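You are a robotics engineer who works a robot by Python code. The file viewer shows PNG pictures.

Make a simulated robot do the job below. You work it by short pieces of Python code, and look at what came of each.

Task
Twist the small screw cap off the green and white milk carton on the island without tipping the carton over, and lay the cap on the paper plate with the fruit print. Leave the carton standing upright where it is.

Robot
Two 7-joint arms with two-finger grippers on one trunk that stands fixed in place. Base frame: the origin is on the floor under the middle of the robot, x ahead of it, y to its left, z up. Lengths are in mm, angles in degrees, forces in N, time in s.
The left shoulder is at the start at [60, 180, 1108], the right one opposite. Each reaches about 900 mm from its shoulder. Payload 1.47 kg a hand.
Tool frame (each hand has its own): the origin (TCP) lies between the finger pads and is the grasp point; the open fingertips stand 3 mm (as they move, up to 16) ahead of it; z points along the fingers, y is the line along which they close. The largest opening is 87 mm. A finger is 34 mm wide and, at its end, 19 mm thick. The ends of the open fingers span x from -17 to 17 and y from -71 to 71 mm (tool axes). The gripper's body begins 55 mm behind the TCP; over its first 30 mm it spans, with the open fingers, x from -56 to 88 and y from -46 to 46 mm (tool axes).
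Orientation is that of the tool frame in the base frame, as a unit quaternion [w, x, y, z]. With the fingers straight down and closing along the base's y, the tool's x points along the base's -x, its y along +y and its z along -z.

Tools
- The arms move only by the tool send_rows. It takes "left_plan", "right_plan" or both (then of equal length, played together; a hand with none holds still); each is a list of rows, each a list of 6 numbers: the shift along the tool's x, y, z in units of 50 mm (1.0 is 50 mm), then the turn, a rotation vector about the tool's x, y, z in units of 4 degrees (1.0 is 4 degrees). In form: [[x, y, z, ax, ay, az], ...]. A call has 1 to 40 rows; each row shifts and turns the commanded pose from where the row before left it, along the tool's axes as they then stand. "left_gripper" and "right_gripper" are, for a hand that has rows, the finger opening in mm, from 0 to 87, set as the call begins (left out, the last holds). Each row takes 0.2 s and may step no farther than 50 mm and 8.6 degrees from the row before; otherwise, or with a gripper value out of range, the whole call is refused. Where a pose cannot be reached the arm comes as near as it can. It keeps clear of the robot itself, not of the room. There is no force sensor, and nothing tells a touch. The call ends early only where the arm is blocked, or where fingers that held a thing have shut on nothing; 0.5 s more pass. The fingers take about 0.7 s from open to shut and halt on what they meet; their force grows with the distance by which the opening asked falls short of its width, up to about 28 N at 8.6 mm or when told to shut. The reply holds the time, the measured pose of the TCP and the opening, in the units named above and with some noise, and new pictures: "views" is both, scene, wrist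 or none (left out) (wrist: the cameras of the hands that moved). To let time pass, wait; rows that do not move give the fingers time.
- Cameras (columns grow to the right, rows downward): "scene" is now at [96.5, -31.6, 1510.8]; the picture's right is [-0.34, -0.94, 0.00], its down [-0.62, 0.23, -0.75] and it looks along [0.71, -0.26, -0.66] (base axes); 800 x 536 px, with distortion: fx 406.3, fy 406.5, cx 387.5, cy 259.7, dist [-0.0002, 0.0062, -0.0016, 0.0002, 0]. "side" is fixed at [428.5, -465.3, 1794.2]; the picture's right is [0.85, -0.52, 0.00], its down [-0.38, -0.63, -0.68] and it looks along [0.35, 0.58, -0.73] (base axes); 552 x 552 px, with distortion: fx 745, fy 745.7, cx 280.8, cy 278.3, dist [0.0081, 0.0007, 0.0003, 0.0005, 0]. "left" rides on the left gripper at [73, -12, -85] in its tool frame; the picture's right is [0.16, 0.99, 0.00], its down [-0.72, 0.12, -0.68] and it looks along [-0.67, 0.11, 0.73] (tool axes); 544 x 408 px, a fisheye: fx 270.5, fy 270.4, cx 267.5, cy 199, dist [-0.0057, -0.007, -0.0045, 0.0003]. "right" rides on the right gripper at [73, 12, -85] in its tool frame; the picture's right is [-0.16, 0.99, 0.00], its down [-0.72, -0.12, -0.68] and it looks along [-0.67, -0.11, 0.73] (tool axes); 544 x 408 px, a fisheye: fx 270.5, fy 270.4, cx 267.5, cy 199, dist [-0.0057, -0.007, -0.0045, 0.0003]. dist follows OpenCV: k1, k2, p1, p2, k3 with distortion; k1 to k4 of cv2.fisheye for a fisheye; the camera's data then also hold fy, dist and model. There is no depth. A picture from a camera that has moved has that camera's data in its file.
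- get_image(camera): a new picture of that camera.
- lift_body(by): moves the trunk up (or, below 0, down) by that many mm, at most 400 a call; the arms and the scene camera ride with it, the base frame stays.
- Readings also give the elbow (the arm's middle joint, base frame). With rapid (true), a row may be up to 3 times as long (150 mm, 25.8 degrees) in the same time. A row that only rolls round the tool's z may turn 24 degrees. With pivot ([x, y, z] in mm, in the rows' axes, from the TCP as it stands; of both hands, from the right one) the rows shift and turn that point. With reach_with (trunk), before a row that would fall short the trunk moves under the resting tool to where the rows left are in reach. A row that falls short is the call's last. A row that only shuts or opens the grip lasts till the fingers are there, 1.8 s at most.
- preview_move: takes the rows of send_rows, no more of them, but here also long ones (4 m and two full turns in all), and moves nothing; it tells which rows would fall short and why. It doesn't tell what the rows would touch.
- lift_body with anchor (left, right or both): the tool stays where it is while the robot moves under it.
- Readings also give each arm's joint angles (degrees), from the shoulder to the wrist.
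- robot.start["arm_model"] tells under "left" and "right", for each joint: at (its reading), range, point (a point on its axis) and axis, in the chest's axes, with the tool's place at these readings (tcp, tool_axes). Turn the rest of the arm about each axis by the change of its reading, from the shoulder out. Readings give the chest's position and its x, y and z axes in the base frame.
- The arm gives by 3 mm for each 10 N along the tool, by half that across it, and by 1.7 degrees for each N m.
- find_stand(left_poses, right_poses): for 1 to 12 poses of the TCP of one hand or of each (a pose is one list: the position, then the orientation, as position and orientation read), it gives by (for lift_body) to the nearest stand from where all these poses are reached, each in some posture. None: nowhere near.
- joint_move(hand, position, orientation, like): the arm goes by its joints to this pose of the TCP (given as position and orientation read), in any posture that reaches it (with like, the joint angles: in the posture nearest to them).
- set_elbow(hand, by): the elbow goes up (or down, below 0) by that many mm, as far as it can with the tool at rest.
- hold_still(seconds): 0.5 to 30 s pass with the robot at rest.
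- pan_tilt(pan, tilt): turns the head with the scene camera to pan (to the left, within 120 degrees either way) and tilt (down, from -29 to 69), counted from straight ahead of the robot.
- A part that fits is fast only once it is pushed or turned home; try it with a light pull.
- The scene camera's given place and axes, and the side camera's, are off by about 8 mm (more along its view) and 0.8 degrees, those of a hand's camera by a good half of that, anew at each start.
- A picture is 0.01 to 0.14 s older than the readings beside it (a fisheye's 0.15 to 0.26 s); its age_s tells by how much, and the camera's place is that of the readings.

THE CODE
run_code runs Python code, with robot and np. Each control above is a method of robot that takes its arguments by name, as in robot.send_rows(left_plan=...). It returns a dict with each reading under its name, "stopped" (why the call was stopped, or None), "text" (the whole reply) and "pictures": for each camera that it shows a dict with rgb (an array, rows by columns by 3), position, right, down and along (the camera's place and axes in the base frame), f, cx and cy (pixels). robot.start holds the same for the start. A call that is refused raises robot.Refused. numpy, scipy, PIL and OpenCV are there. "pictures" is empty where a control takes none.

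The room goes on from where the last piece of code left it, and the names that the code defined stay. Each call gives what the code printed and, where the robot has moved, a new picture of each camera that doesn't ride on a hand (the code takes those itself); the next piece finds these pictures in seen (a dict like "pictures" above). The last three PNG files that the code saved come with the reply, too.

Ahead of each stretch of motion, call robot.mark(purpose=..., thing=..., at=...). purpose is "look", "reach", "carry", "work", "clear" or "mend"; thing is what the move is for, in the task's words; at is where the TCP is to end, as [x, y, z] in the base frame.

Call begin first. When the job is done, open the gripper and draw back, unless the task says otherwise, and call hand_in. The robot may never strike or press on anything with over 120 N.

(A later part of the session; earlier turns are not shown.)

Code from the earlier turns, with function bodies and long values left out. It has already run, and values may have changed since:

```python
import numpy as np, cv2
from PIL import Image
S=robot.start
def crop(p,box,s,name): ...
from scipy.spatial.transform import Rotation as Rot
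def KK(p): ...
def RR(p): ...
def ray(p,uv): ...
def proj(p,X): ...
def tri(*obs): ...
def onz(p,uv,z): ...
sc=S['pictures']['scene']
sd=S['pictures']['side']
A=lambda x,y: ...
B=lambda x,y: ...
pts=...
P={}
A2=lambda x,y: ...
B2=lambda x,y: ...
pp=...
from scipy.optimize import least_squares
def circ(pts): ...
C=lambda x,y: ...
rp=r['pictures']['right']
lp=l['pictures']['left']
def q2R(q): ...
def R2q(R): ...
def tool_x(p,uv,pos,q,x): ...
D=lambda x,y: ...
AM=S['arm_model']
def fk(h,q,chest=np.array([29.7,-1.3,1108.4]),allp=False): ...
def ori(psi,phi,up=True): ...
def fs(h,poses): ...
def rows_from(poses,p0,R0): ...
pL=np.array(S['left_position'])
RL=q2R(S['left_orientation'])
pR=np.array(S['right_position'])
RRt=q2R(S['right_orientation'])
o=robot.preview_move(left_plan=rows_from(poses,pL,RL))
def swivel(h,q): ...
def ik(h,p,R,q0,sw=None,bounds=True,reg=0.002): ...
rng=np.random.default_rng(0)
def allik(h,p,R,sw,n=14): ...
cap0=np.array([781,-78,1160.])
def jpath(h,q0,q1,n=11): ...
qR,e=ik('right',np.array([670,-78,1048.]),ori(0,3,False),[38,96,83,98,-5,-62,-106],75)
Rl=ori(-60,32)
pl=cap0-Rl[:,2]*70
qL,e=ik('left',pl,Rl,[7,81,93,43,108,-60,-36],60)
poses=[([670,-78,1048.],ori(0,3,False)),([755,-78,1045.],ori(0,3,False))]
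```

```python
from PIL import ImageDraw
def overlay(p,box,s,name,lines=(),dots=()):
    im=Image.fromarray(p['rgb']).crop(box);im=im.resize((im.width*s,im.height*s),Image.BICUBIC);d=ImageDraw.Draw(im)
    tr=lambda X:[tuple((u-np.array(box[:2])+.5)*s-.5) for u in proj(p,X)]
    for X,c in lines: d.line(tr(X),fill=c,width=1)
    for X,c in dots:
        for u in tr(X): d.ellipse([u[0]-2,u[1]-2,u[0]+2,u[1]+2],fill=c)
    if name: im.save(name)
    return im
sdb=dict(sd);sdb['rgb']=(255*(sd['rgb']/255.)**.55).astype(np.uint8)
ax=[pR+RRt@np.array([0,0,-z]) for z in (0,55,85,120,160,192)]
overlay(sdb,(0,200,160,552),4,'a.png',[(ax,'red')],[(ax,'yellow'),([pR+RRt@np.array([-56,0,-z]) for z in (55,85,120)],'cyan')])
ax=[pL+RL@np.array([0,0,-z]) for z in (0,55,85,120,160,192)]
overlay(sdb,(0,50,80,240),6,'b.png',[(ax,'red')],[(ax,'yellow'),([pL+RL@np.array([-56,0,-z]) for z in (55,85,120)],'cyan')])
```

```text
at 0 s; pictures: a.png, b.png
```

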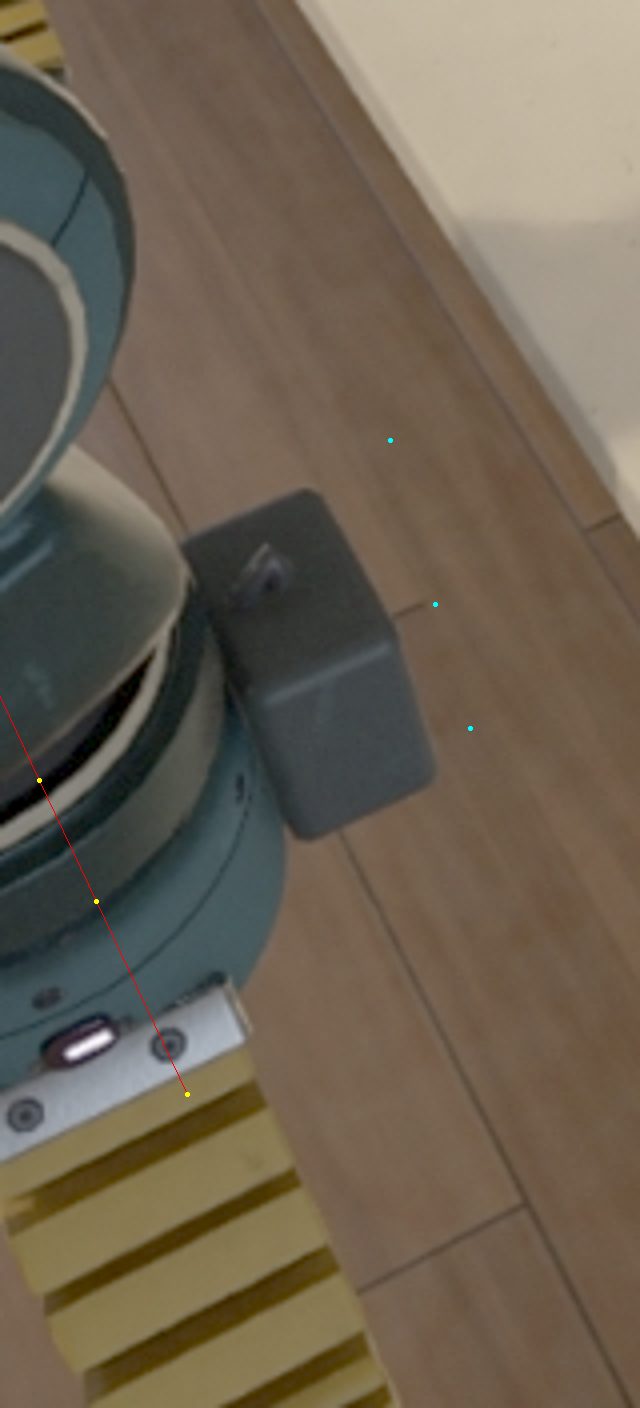

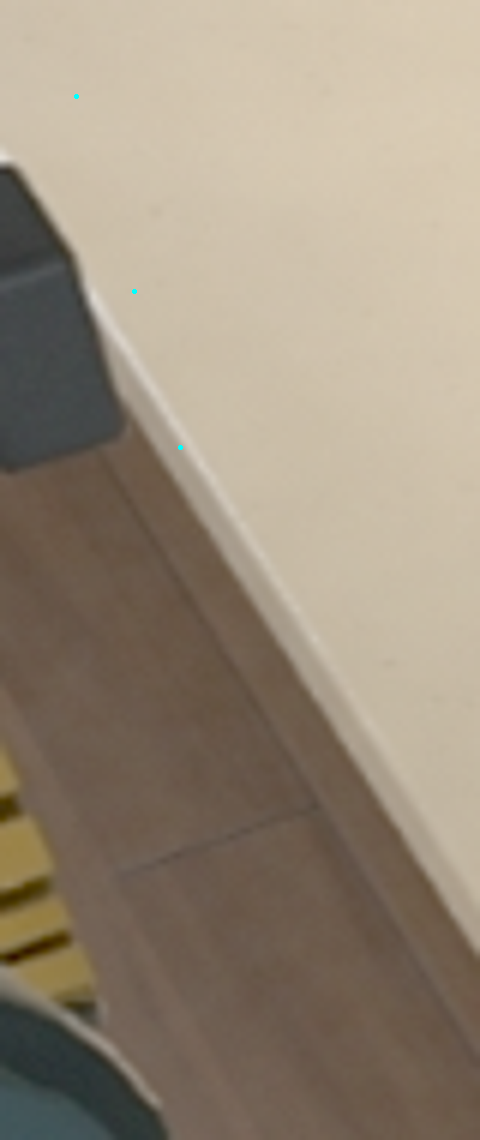

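```python
st={}
def upd(o):
    for k,v in o.items():
        if k not in('pictures','text'): st[k]=v
    return o
upd(S)
def pose(h): return np.array(st[h+'_position'],float),q2R(st[h+'_orientation'])
def show(o): print(o['text'])
tgt=np.array([680,-77,1046.]);Rr=ori(0,2,False)
qR,e=ik('right',tgt,Rr,[38,96,83,98,-5,-62,-106],82);print(qR,e);jpath('right',AM['right']['at'],qR,6)
robot.mark(purpose='reach',thing='green and white milk carton',at=tgt.tolist())
o=upd(robot.joint_move(hand='right',position=tgt.tolist(),orientation=R2q(Rr),like=[float(v) for v in qR]));show(o)
r1=robot.get_image(camera='right')['pictures']['right'];r1pose=pose('right')
crop(r1,(0,0,544,408),2,'a.png')
```

```text
[ 42.1  87.3  73.8 114.2  -7.2 -73.1 -94. ] 3.2448595258273755e-05
   0.0 [ 419.4 -201.  1379.2] dev 0 wrist [ 419.4 -201.1 1571.6] elb [ 114.5 -288.  1454. ]
   0.2 [ 554.7  -85.9 1240.6] dev 60 wrist [ 522.7 -134.9 1423.9] elb [ 216.6 -278.7 1424.2]
   0.4 [ 620.4   18.5 1127.8] dev 120 wrist [ 563.1  -97.3 1270.4] elb [ 302.4 -294.1 1357.7]
   0.6 [ 653.1   74.  1079.3] dev 157 wrist [ 553.6  -75.2 1149.2] elb [ 357.7 -325.8 1263.8]
   0.8 [ 680.4   41.4 1071.2] dev 121 wrist [ 520.9  -65.9 1078.3] elb [ 374.8 -361.4 1153.8]
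   1.0 [ 680.  -77. 1046.] dev 0 wrist [ 487.7  -77.  1052.6] elb [ 354.1 -387.3 1040.1]
t: 5.0
left_position: [478.1, 186.8, 1302.2]
left_orientation: [0.0, 0.0, 1.0, 0.001]
left_grip_width: 87.2
left_joint angles: [-13.3, 9.7, 4.3, 84.1, -19.8, 92.4, 17.7]
left_elbow: [152.7, 276.8, 1441.4]
right_position: [679.0, -76.9, 1046.2]
right_orientation: [0.694, 0.0, 0.72, 0.0]
right_grip_width: 86.8
right_joint angles: [40.8, 82.6, 70.6, 114.4, -5.4, -73.7, -89.1]
right_elbow: [355.5, -388.4, 1065.2]
trunk travel left (down, up): [-107.0, 123.0]
chest position: [30.4, 0.4, 1104.3]
chest axes: [[1.0, 0.0, -0.0002], [0.0, 1.0, -0.0001], [0.0002, 0.0001, 1.0]]
head pan, tilt: [-20.1, 41.1]
at 5 s; pictures: scene, side, a.png
```

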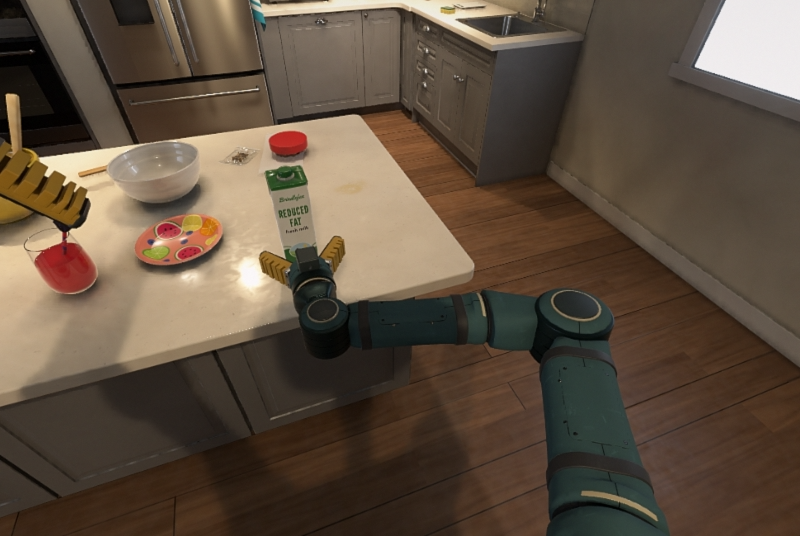

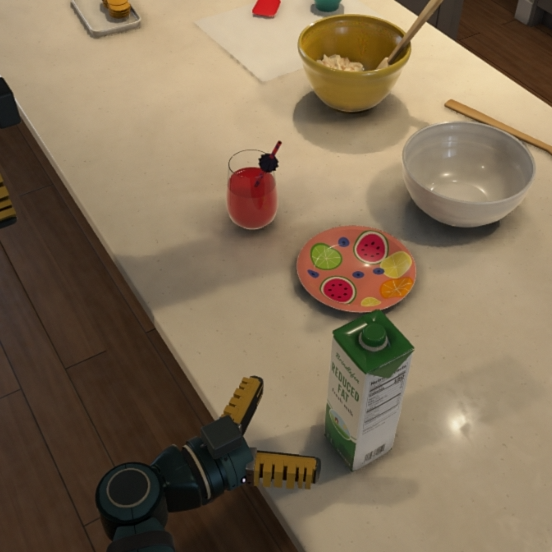

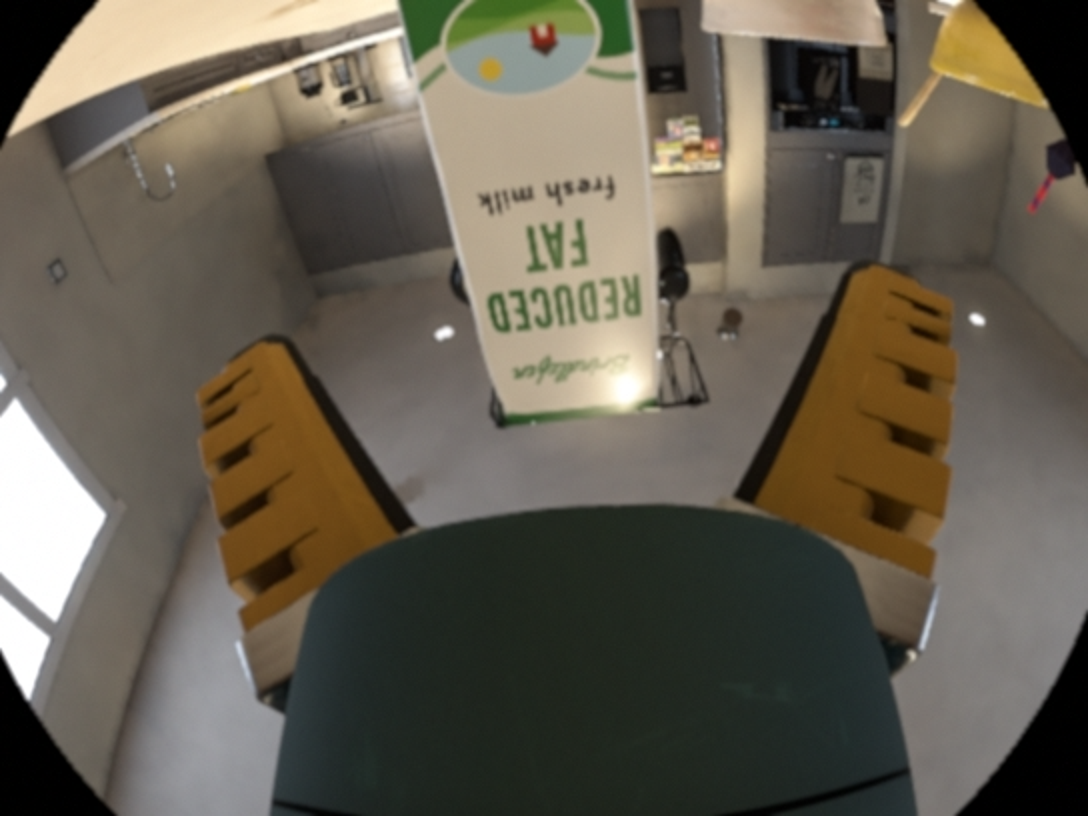

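```python
sc1=seen['scene'];sd1=seen['side']
def avg(cam,n=4):
    ps=[robot.get_image(camera=cam)['pictures'][cam] for i in range(n)]
    p=dict(ps[-1]);p['rgb']=np.mean([q['rgb'] for q in ps],0).round().astype(np.uint8)
    for k in ('position','right','down','along'): p[k]=np.mean([q[k] for q in ps],0)
    return p
def bright(p,g=.7):
    q=dict(p);q['rgb']=(255*(p['rgb']/255.)**g).astype(np.uint8);return q
sd1=avg('side');sc1=avg('scene');r1=avg('right');l1=avg('left')
print(sc1['position'],r1['position'])
crop(bright(sd1),(190,360,340,510),7,'a.png');crop(bright(sc1),(250,220,360,310),9,'b.png');crop(bright(r1),(80,0,500,330),3,'c.png')
```

```text
[  96.8  -31.5 1508.3] [592.  -66.2 974.3]
at 5 s; pictures: a.png, b.png, c.png
```

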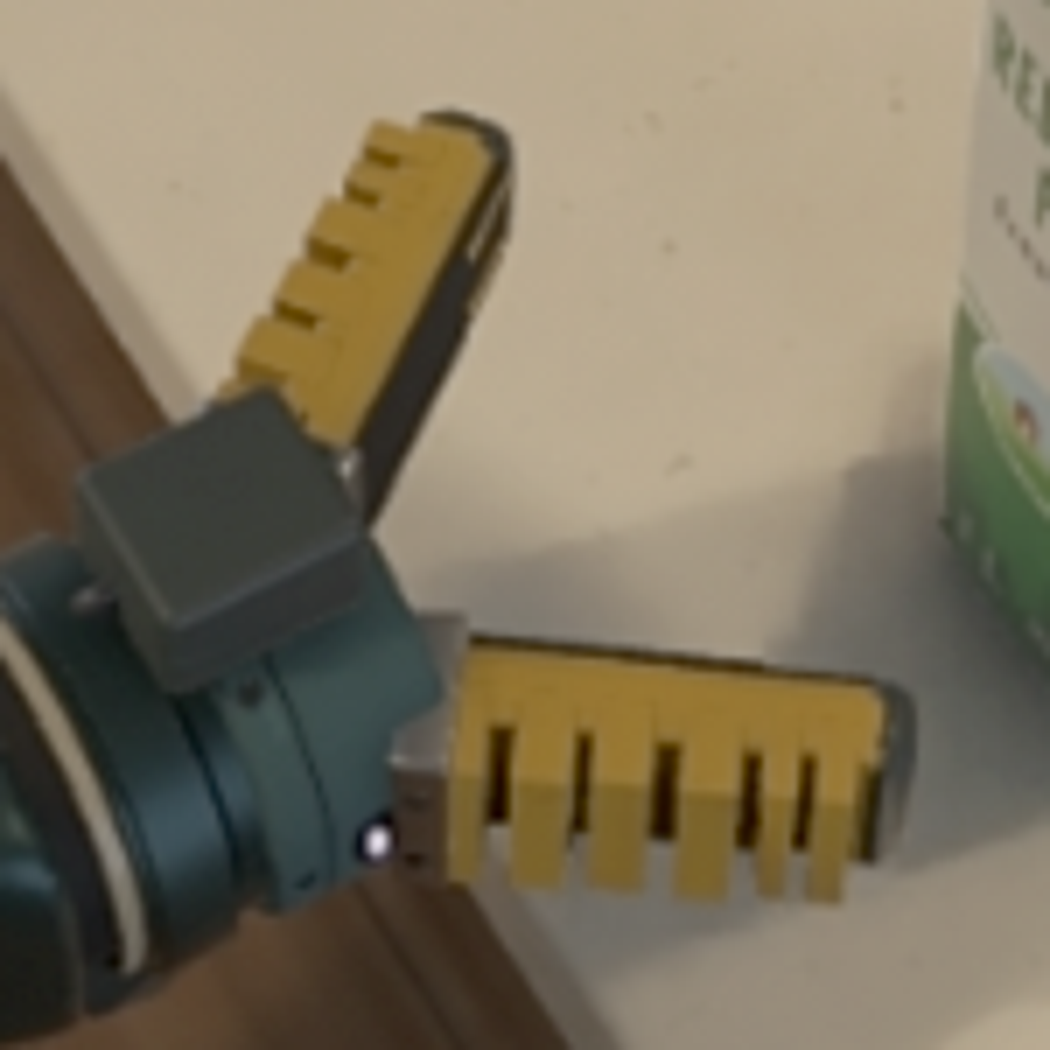

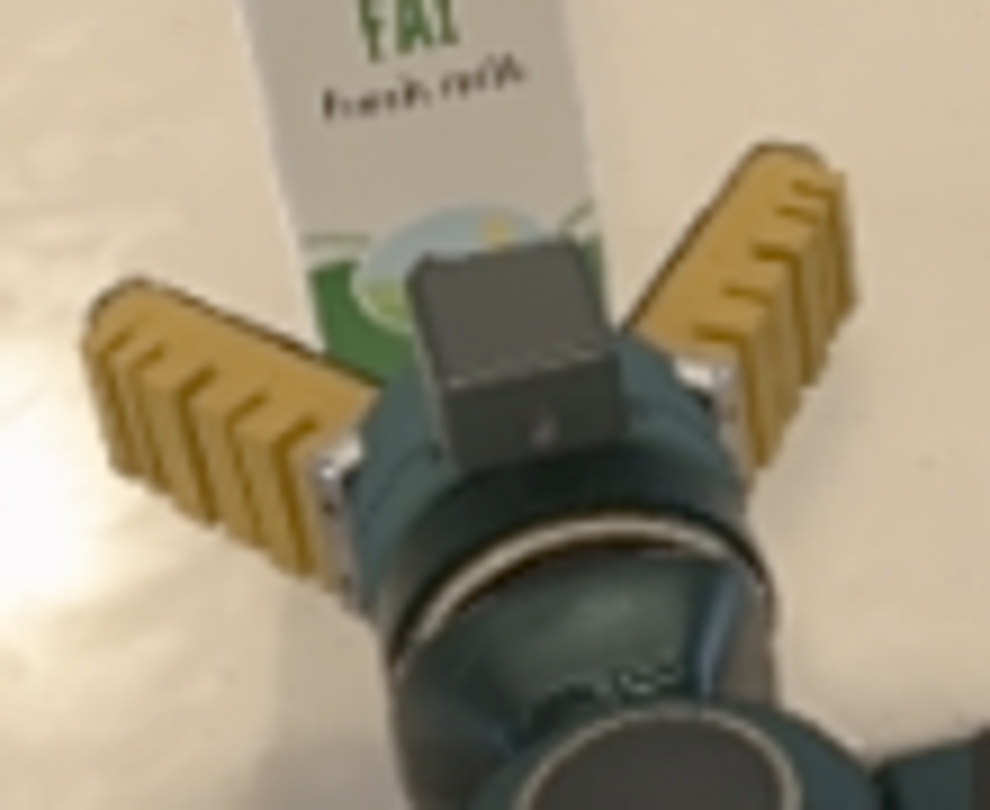

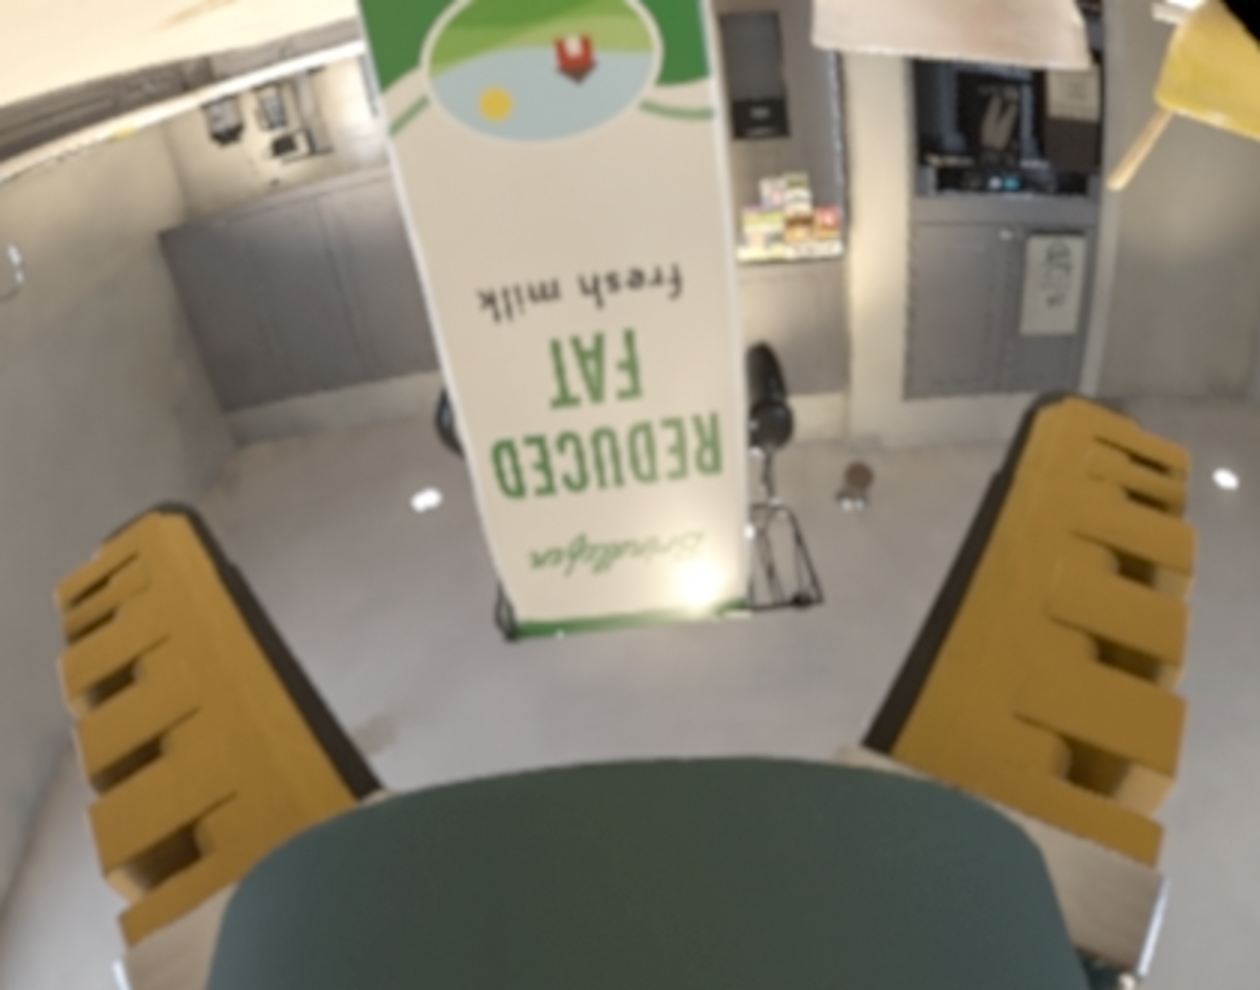

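```python
def cc(x0,y0,s): return lambda x,y:(x0+(x+.5)/s-.5,y0+(y+.5)/s-.5)
Es=cc(190,360,7);Ec=cc(250,220,9);Er=cc(80,0,3);Fa=cc(340,0,5);Fc=cc(0,120,6)
R0p=(pR,RRt);L0p=(pL,RL)
WO=[];TO=[]
for k,(a,b) in {**pts,**pp}.items(): WO+=[('scene',sc,k,a,.5),('side',sd,k,b,.5)]
for k,q in {'botFL':C(416,90),'botFR':C(222,108),'greenFL':C(603,598),'greenFR':C(362,632),'barn':C(390,240)}.items(): WO.append(('right',rp,k,q,.5))
WO+=[('right',r1,'sun',Er(495,103),.5),('scene',sc,'sun',A(457,677),.4),('side',sd,'sun',B(270,797),.6),('right',r1,'barn',Er(575,55),.7),('scene',sc,'barn',A(404,708),.4),('side',sd,'barn',B(219,748),.4),
('right',r1,'greenFL',Er(746,600),.7),('right',r1,'greenFR',Er(514,623),.7),('left',lp,'botFL',D(288,118),.6),('left',lp,'bb_far',D(515,282),.5),('left',lp,'bb_near',D(497,238),.5)]
TO+=[('side',sd1,r1pose,'tip',-1,1,Es(492,153),.7),('side',sd1,r1pose,'tip',-1,-1,Es(882,693),.7),('scene',sc1,r1pose,'tip',-1,1,Ec(137,288),.7),('scene',sc1,r1pose,'tip',-1,-1,Ec(765,151),.7),
('right',r1,r1pose,'tip',1,1,Er(1052,402),2),('right',r1,r1pose,'tip',1,-1,Er(178,514),2),('scene',sc,R0p,'tip',1,1,Fa(218,615),1),('scene',sc,R0p,'tip',1,-1,Fa(860,520),1),
('left',lp,L0p,'tip',1,-1,D(243,95),2),('left',lp,L0p,'tip',1,1,D(850,177),2),('scene',sc,L0p,'tip',1,-1,Fc(440,643),1),
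('side',sd1,r1pose,'base',-1,-1,Es(450,770),.5),('side',sd1,r1pose,'base',1,-1,Es(450,880),.5),('right',r1,r1pose,'base',1,1,Er(1157,866),1.5),('right',r1,r1pose,'base',1,-1,Er(128,947),1.5),
('scene',sc,R0p,'base',1,1,Fa(370,157),.7),('scene',sc,R0p,'base',-1,1,Fa(278,105),.7),('scene',sc,R0p,'base',1,-1,Fa(838,117),.7),('left',lp,L0p,'base',1,-1,D(211,478),1.5),('left',lp,L0p,'base',1,1,D(908,478),1.5),
('side',sd1,r1pose,'boxf',-1,1,Es(265,388),.8),('side',sd1,r1pose,'boxf',-1,-1,Es(365,525),.8),('side',sd1,r1pose,'boxb',-1,-1,Es(172,622),.8),('side',sd1,r1pose,'boxb',-1,1,Es(80,478),.8),
('scene',sc1,r1pose,'boxf',-1,1,Ec(415,262),.8),('scene',sc1,r1pose,'boxf',-1,-1,Ec(575,240),.8),('scene',sc1,r1pose,'boxb',-1,-1,Ec(618,355),.8),('scene',sc1,r1pose,'boxb',-1,1,Ec(447,385),.8)]
T={'tip':np.array([16,58,-3.]),'base':np.array([17,40,-70.]),'boxf':np.array([56,15,-70.]),'boxb':np.array([56,15,-105.])}
cams=['scene','side','left','right'];COR={c:np.zeros(6) for c in cams}
def fix(c,p,v=None):
    v=COR[c] if v is None else v;M=RR(p);q=dict(p);q['position']=p['position']+M.T@v[:3]
    M2=Rot.from_rotvec(np.radians(v[3:])).as_matrix()@M;q['right'],q['down'],q['along']=M2;return q
def BA(verbose=True):
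    wk=sorted({o[2] for o in WO});tk=sorted({o[3] for o in TO})
    for k in wk:
        if k not in P: P[k]=tri(*[(o[1],o[3]) for o in WO if o[2]==k])[0]
    x0=np.r_[np.concatenate([COR[c] for c in cams]),np.concatenate([P[k] for k in wk]),np.concatenate([T[k] for k in tk])]
    def un(x): return {c:x[6*i:6*i+6] for i,c in enumerate(cams)},{k:x[24+3*i:27+3*i] for i,k in enumerate(wk)},{k:x[24+3*len(wk)+3*i:][:3] for i,k in enumerate(tk)}
    def f(x):
        c,w,t=un(x);e=[];cache={}
        def F(n,p):
            if id(p) not in cache: cache[id(p)]=fix(n,p,c[n])
            return cache[id(p)]
        for n,p,k,uv,s in WO: e+=list((proj(F(n,p),w[k])[0]-uv)/s)
        for n,p,(pos,R),k,sx,sy,uv,s in TO: e+=list((proj(F(n,p),pos+R@(t[k]*[sx,sy,1]))[0]-uv)/s)
        for n in cams: e+=list(c[n]/(np.array([5,5,8,.5,.5,.5])*(1 if n in('scene','side') else .6)))
        return np.array(e)
    s=least_squares(f,x0,loss='soft_l1',f_scale=2,max_nfev=25);c,w,t=un(s.x);COR.update(c);P.update(w);T.update(t)
    sg=un(np.sqrt(np.diag(np.linalg.pinv(s.jac.T@s.jac))))
    if verbose:
        for n in cams: print(n,np.round(c[n],2).tolist())
        for k in wk: print(k,w[k],sg[1][k])
        for k in tk: print(k,t[k],sg[2][k])
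    rs=np.linalg.norm(s.fun[:2*(len(WO)+len(TO))].reshape(-1,2),axis=1);print('rms',np.sqrt((rs**2).mean()))
    for o,v in zip(WO+TO,rs):
        if v>2.5: print('big',o[0],o[2] if len(o)==5 else o[3:6],round(v,1))
BA()
```

```text
scene [0.69, -5.74, 5.08, 0.01, 0.43, -0.0]
side [-0.13, -0.75, 4.01, 0.07, -0.47, -0.19]
left [-5.33, -2.46, 9.42, 0.02, -0.12, -0.28]
right [-5.06, 6.86, 5.18, -0.09, 0.39, 0.15]
barn [755.7 -73.3 988.4] [1.2 0.5 0.7]
bb_far [988.5 236.7 920. ] [3.4 1.8 3. ]
bb_mid [967.2 165.6 917.7] [3.1 1.8 3. ]
bb_near [904.5 201.7 921. ] [2.8 1.6 2.7]
bb_r [1000.2  155.   917. ] [3.3 1.8 3.1]
botFL [757.4 -48.5 915.3] [1.6 0.9 1.8]
botFR [ 758.5 -112.1  915.1] [1.7 0.9 2.1]
cap [ 788.5  -81.2 1150.9] [1.3 0.8 1.3]
greenFL [ 756.9  -49.  1129.8] [0.9 0.6 0.7]
greenFR [ 757.7 -112.  1130.2] [0.9 0.6 0.8]
lemon [1028.   147.4  917.9] [3.5 1.9 3.3]
lime [944.7 223.4 916.4] [3.2 1.9 3.1]
orange [998.1 106.6 921.2] [3.2 1.6 3. ]
sun [755.6 -90.2 995.3] [1.2 0.5 0.6]
topBL [ 821.8  -47.5 1135.5] [1.5 1.  1.4]
topBR [ 820.7 -114.2 1136.7] [1.5 0.9 1.5]
topFL [ 757.7  -47.5 1134.5] [1.3 0.9 1.3]
topFR [ 757.5 -111.4 1135.3] [1.5 1.2 1.7]
base [ 17.9  38.4 -65.6] [0.5 0.3 1. ]
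boxb [  53.6   14.4 -100.1] [1.3 0.5 1.2]
boxf [ 54.4  14.3 -67.7] [1.3 0.6 1.2]
tip [14.5 60.2 -0.4] [0.6 0.3 1. ]
rms 0.9052375263960472
big scene topFR 3.2
at 5 s; pictures: none, as the robot has not moved
```

```python
def tx(c,p,ps,uv,x):
    o,d=ray(fix(c,p),uv);pos,R=ps;o=R.T@(o-pos);d=R.T@d;return o+d*(x-o[0])/d[0]
for q in [(470,635),(765,661),(880,677),(915,720)]: print('side',tx('side',sd1,r1pose,Es(*q),-14.5))
for q in [(862,742),(996,470),(1030,405),(1065,392),(385,788),(236,570),(195,512)]: print('r',tx('right',r1,r1pose,Er(*q),14.5),tx('right',r1,r1pose,Er(*q),-14.5))
for q in [(362,10),(400,190),(490,560),(718,60),(738,280),(748,570)]:
    o_,d_=ray(fix('right',r1),Er(*q));print(o_+d_*(757-o_[0])/d_[0])
def maxdev(h,q0,q1):
    P0=fk(h,q0)[0];P1=fk(h,q1)[0];u=(P1-P0);L=np.linalg.norm(u);u/=L;m=0;zm=1e9
    for s in np.linspace(0,1,21):
        X=fk(h,np.array(q0)*(1-s)+np.array(q1)*s)[0];t=np.clip((X-P0)@u,0,L);m=max(m,np.linalg.norm(X-P0-t*u));zm=min(zm,X[2])
    return round(m),round(zm)
cap0=np.array([788.5,-81,1160.])
for psi in (-20,-35,-50):
  for sw in (40,70,100):
    Rl=ori(psi,30);pl=cap0-Rl[:,2]*100+[0,0,20]
    qL,e=ik('left',pl,Rl,[7,81,93,73,50,-60,20],sw);print(psi,sw,pl,qL,round(e,1),maxdev('left',st['left_joint angles'],qL))
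```

```text
side [-14.5 -18.6 -50.6]
side [-14.5 -46.  -13.2]
side [-14.5 -57.5   0.8]
side [-14.5 -66.6   1.3]
r [ 14.5  19.6 -48.1] [-14.5  27.9 -27.9]
r [ 14.5  45.5 -14. ] [-14.5  68.   25. ]
r [14.5 57.  -0.4] [-14.5  85.8  46.1]
r [14.5 64.3  2.5] [-14.5  97.1  50.6]
r [ 14.5 -19.6 -48.1] [-14.5 -32.8 -27.8]
r [ 14.5 -44.6 -15.6] [-14.5 -71.5  22.5]
r [ 14.5 -56.7  -1. ] [-14.5 -90.1  45.2]
[ 757.  -111.8  970.1]
[ 757.  -112.8 1009.5]
[ 757.  -114.3 1106.6]
[757.  -46.4 992.4]
[ 757.   -46.7 1040.2]
[ 757.   -47.5 1120. ]
-20 40 [ 707.1  -51.4 1230. ] [  9.   97.3 122.9  85.8  31.2 -89.8  26.6] 0.0 (315, 1230)
-20 70 [ 707.1  -51.4 1230. ] [ 16.1  79.1 100.2  85.8  50.7 -75.9  42.6] 0.0 (209, 1230)
-20 100 [ 707.1  -51.4 1230. ] [ 15.7  59.5  77.2  85.8  67.6 -57.8  54.3] 0.0 (150, 1230)
-35 40 [ 717.6  -31.3 1230. ] [ 14.4  94.5 123.3  82.4  49.1 -81.4  12.9] 0.0 (304, 1230)
-35 70 [ 717.6  -31.3 1230. ] [ 21.4  76.9 100.4  82.4  67.9 -64.   24. ] 0.0 (208, 1230)
-35 100 [ 717.6  -31.3 1230. ] [ 20.9  58.   76.8  82.4  86.8 -44.2  29.4] 0.0 (158, 1230)
-50 40 [ 732.8  -14.7 1230. ] [ 16.2  91.  123.5  72.2  67.9 -76.5  -6.4] 0.0 (308, 1230)
-50 70 [ 732.8  -14.7 1230. ] [ 22.4  75.3  99.3  72.2  90.4 -58.6  -2.7] 0.0 (222, 1230)
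-50 100 [ 732.8  -14.7 1230. ] [ 21.3  58.4  74.   72.2 118.1 -41.   -8.5] 0.0 (182, 1230)
at 5 s; pictures: none, as the robot has not moved
```

```python
from scipy.spatial.transform import Slerp
cmd={'right':(tgt.copy(),Rr),'left':(pL,RL)}
def line(a,b,n,ease=True):
    sl=Slerp([0,1],Rot.from_matrix([a[1],b[1]]));out=[]
    for i in range(1,n+1):
        s=i/n
        if ease: s=.5*s+.5*(3*s*s-2*s**3)
        s=min(s,1.)
        out.append((np.array(a[0])*(1-s)+np.array(b[0])*s,sl(s).as_matrix()))
    return out
def brief(o):
    print('t',o['t'],'stopped',o['stopped'],'chest',o['chest position'])
    for h in('left','right'):
        p,R=pose(h);print(' ',h,p,'err',p-cmd[h][0],np.degrees(Rot.from_matrix(R@cmd[h][1].T).as_rotvec()),'grip',o[h+'_grip_width'],'q',o[h+'_joint angles'])
    extra=[k for k in o if k not in S and k not in('pictures',)]
    for k in extra: print(k,o[k])
def go(left=None,right=None,lg=None,rg=None,views=None):
    kw={}
    if left: kw['left_plan']=rows_from(left,*cmd['left'])
    if right: kw['right_plan']=rows_from(right,*cmd['right'])
    if lg is not None: kw['left_gripper']=lg
    if rg is not None: kw['right_gripper']=rg
    if views: kw['views']=views
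    o=upd(robot.send_rows(**kw))
    if left: cmd['left']=(np.array(left[-1][0],float),left[-1][1])
    if right: cmd['right']=(np.array(right[-1][0],float),right[-1][1])
    brief(o);return o
hold=(np.array([762,-80.2,1043.]),ori(0.3,1,False))
robot.mark(purpose='reach',thing='green and white milk carton',at=hold[0].tolist())
o=go(right=line(cmd['right'],hold,6))
o=go(right=[hold],rg=40)
r2=avg('right');r2pose=pose('right');sd2=avg('side')
crop(bright(r2),(0,0,544,408),2,'a.png');crop(bright(sd2),(280,295,440,485),6,'b.png')
```

```text
t 6.7 stopped None chest [29.7, -0.0, 1108.6]
  left [ 478.   186.5 1302.2] err [ 0.  -0.2  0. ] [0. 0. 0.] grip 87.2 q [-13.2, 9.6, 4.2, 84.6, -19.8, 91.9, 17.8]
  right [ 761.8  -79.7 1043.2] err [-0.2  0.5  0.2] [ 0.  -0.  -0.1] grip 86.8 q [35.5, 84.9, 70.6, 96.4, -7.1, -61.2, -88.0]
right joints allow a turn about the tool's z of [300.0, -260.0]
t 7.5 stopped None chest [29.4, 0.1, 1108.7]
  left [ 477.6  186.7 1302.4] err [-0.4  0.   0.2] [0. 0. 0.] grip 87.2 q [-13.2, 9.7, 4.2, 84.6, -19.8, 91.9, 17.8]
  right [ 761.   -79.8 1044.3] err [-1.   0.4  1.3] [-0.1 -0.  -0.2] grip 49.0 q [35.6, 84.9, 70.6, 96.6, -7.0, -61.4, -88.0]
right joints allow a turn about the tool's z of [300.0, -260.0]
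at 8 s; pictures: scene, side, a.png, b.png
```

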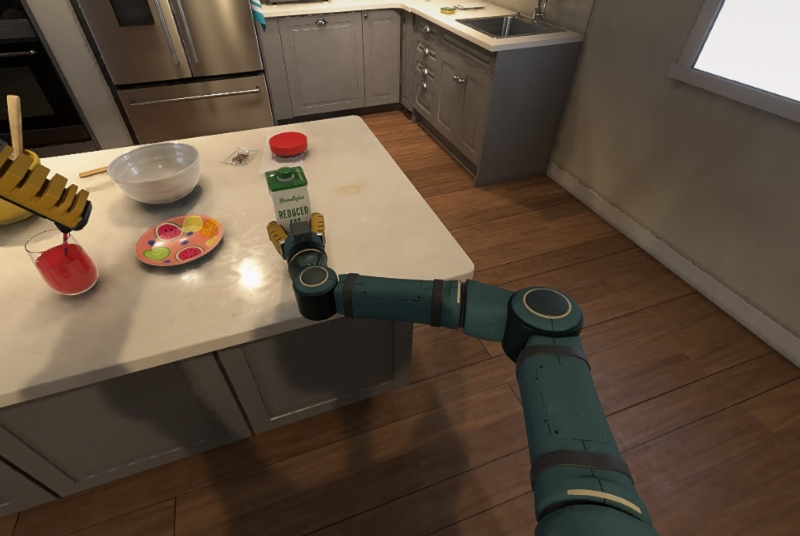

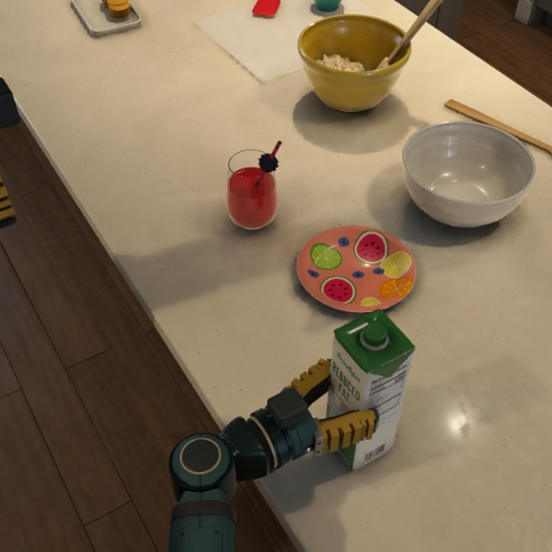

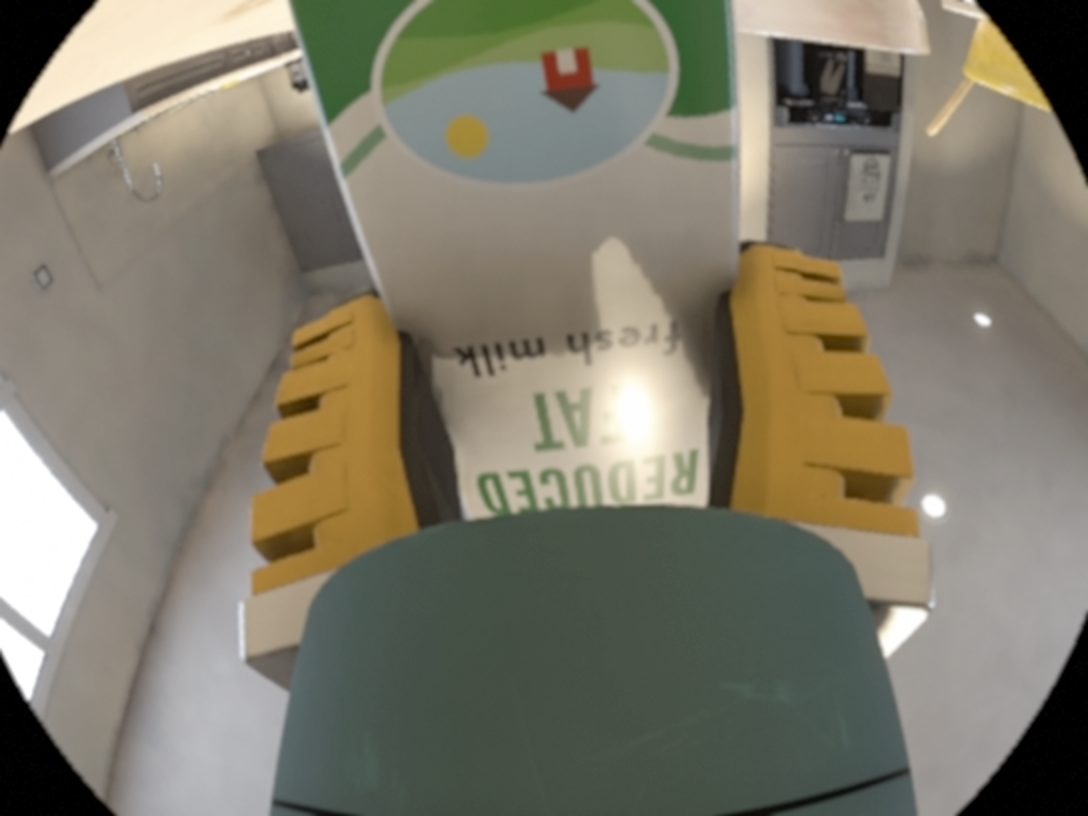

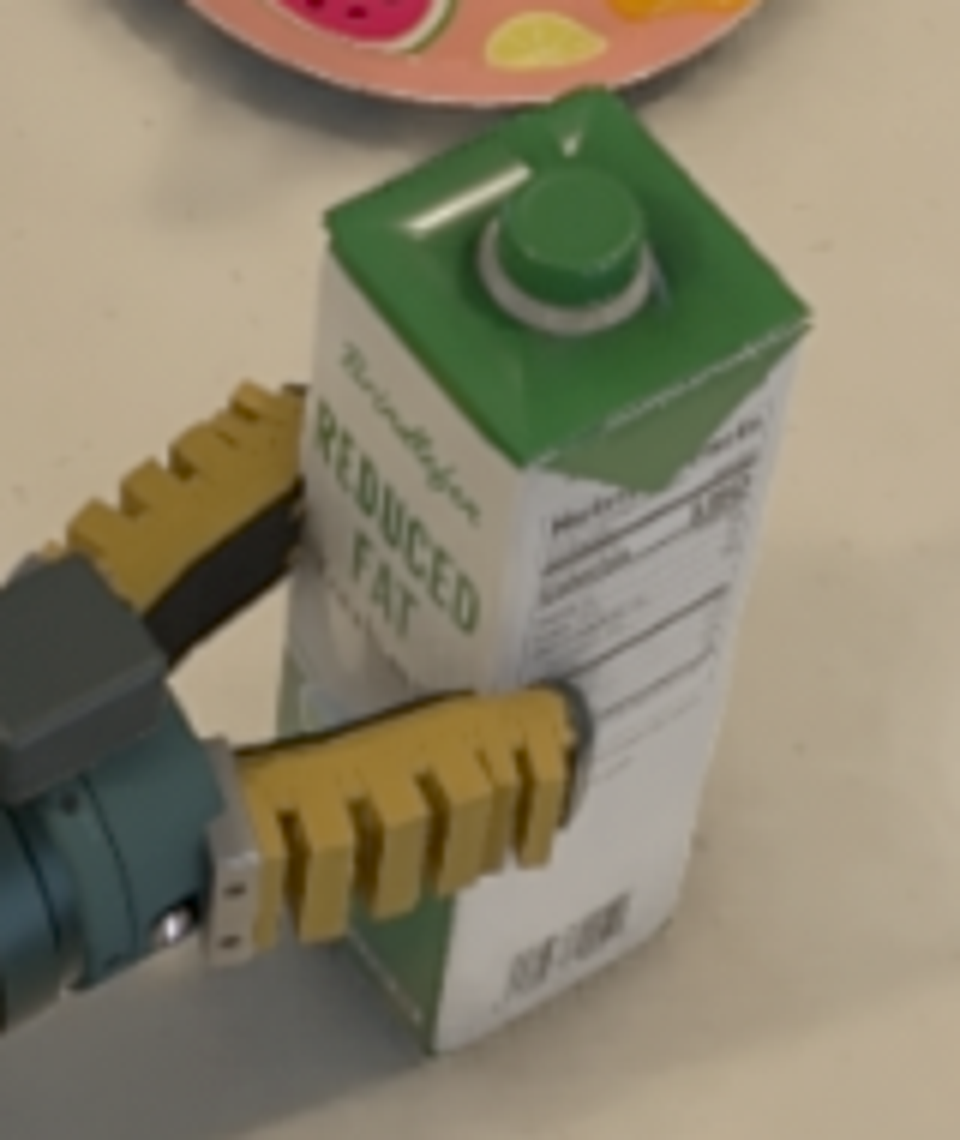

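```python
Rl=ori(-50,30);pl=np.array([737,-19,1222.])
qL,e=ik('left',pl,Rl,[21,65,85,72,105,-47,-5],92);print(qL,e,maxdev('left',st['left_joint angles'],qL))
robot.mark(purpose='reach',thing='small screw cap',at=pl.tolist())
o=upd(robot.joint_move(hand='left',position=pl.tolist(),orientation=R2q(Rl),like=[float(v) for v in qL]));cmd['left']=(pl,Rl);brief(o)
l3=avg('left');l3pose=pose('left');sd3=avg('side');sc3=avg('scene')
crop(bright(l3),(0,0,544,408),2,'a.png');crop(bright(sd3),(150,120,440,420),4,'b.png');crop(bright(sc3),(190,90,330,220),8,'c.png')
```

```text
[ 21.9  63.7  80.6  71.7 109.2 -44.8  -5.7] 1.4689163512205113e-05 (188, 1222)
t 11.6 stopped stopped (right hand): the held thing left the tool; the commanded pose is now the measured one chest [29.6, 0.3, 1108.6]
  left [ 741.8  -19.3 1227.8] err [ 4.8 -0.3  5.8] [ 1.  -2.9  0.6] grip 87.2 q [19.8, 57.8, 70.9, 71.9, 117.5, -37.6, -9.1]
  right [ 761.3  -79.7 1044.5] err [-0.7  0.5  1.5] [ 0.1  0.1 -0.1] grip 41.7 q [35.6, 84.8, 70.6, 96.6, -6.9, -61.3, -87.9]
stopped (right hand) the held thing left the tool; the commanded pose is now the measured one
at 12 s; pictures: scene, side, a.png, b.png, c.png
```

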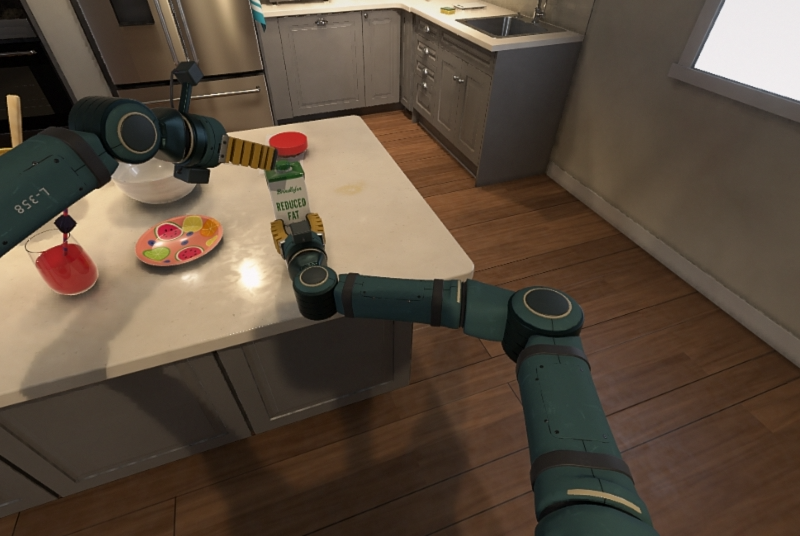

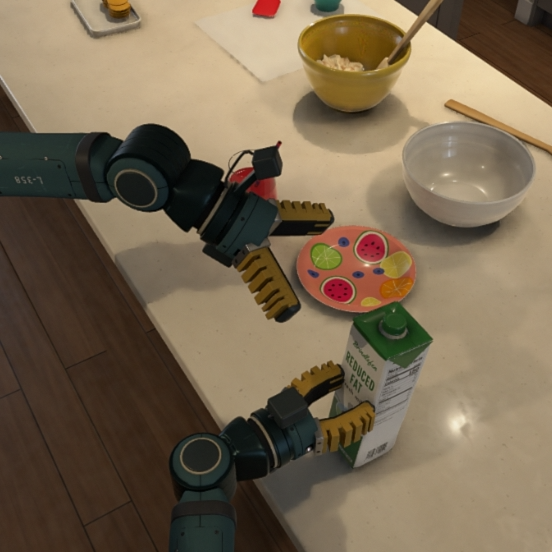

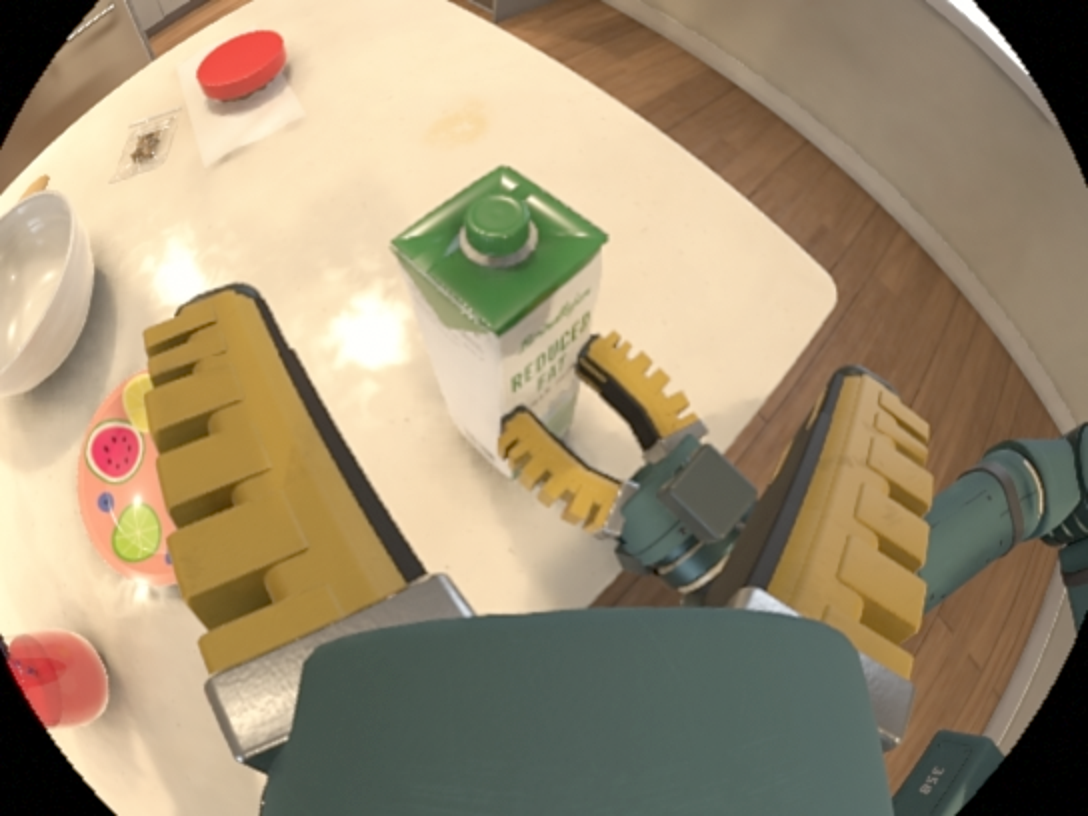

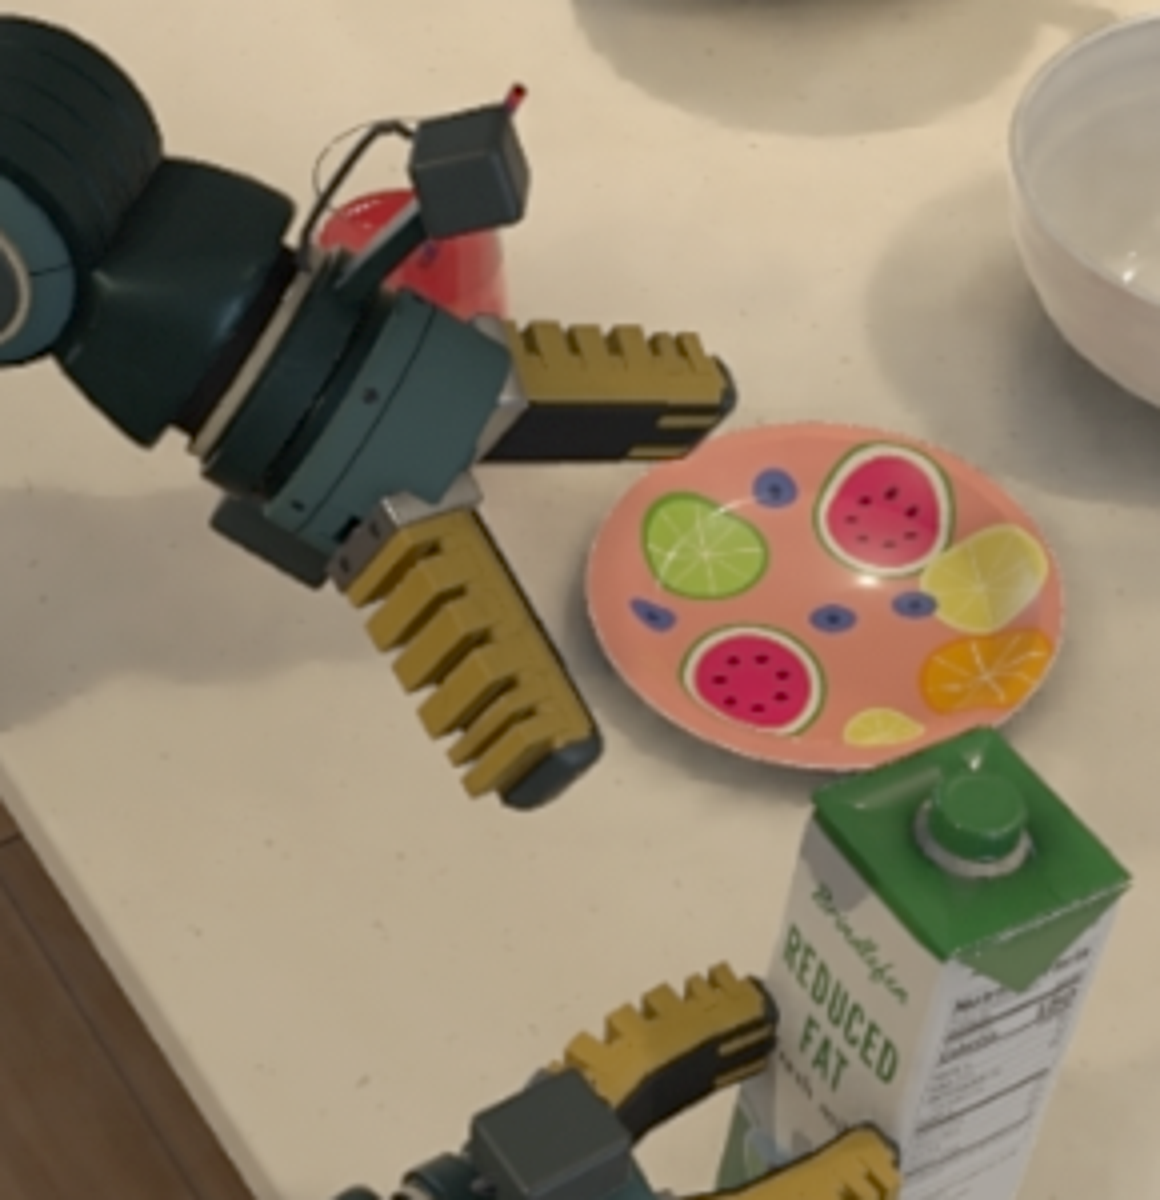

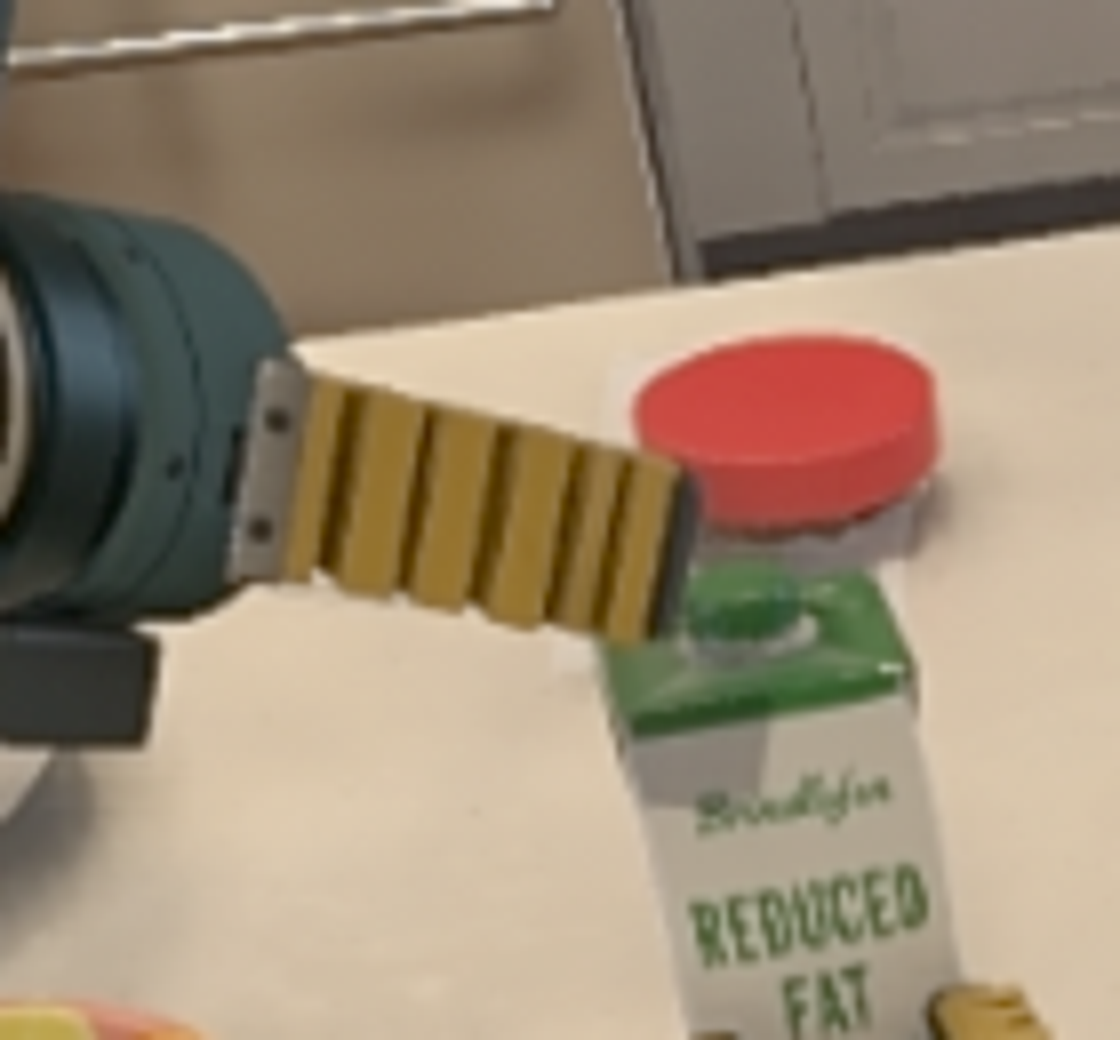

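```python
r3=avg('right');r3pose=pose('right');sd4=avg('side')
print(np.abs(sd4['rgb'].astype(int)-sd3['rgb']).max())
G=cc(150,120,4);H=cc(0,0,2)
for k,a,b in [('cap',G(980,803),H(497,214)),('topFL',G(813,800),H(497,325)),('topFR',G(943,948),H(607,236)),('topBL',G(987,724),H(391,243)),('topBR',G(1131,878),H(503,165))]:
    X,e=tri((fix('side',sd3),a),(fix('left',l3),b));print(k,X,e,X-P[k])
crop(bright(r3),(0,0,544,408),2,'a.png');crop(bright(sd4),(280,295,440,485),6,'b.png');crop(bright(l3,.9),(220,140,390,300),6,'c.png')
```

```text
3
cap [ 819.5  -80.6 1151.7] [1.8, 1.8] [30.9  0.6  0.9]
topFL [ 786.3  -49.8 1142.3] [2.5, 2.5] [28.6 -2.3  7.8]
topFR [ 785.4 -111.1 1143.5] [2.3, 2.3] [27.8  0.3  8.1]
topBL [ 849.4  -47.6 1134.3] [1.2, 1.2] [27.6 -0.1 -1.1]
topBR [ 849.6 -113.4 1133.3] [1.5, 1.5] [28.9  0.8 -3.4]
at 12 s; pictures: a.png, b.png, c.png
```

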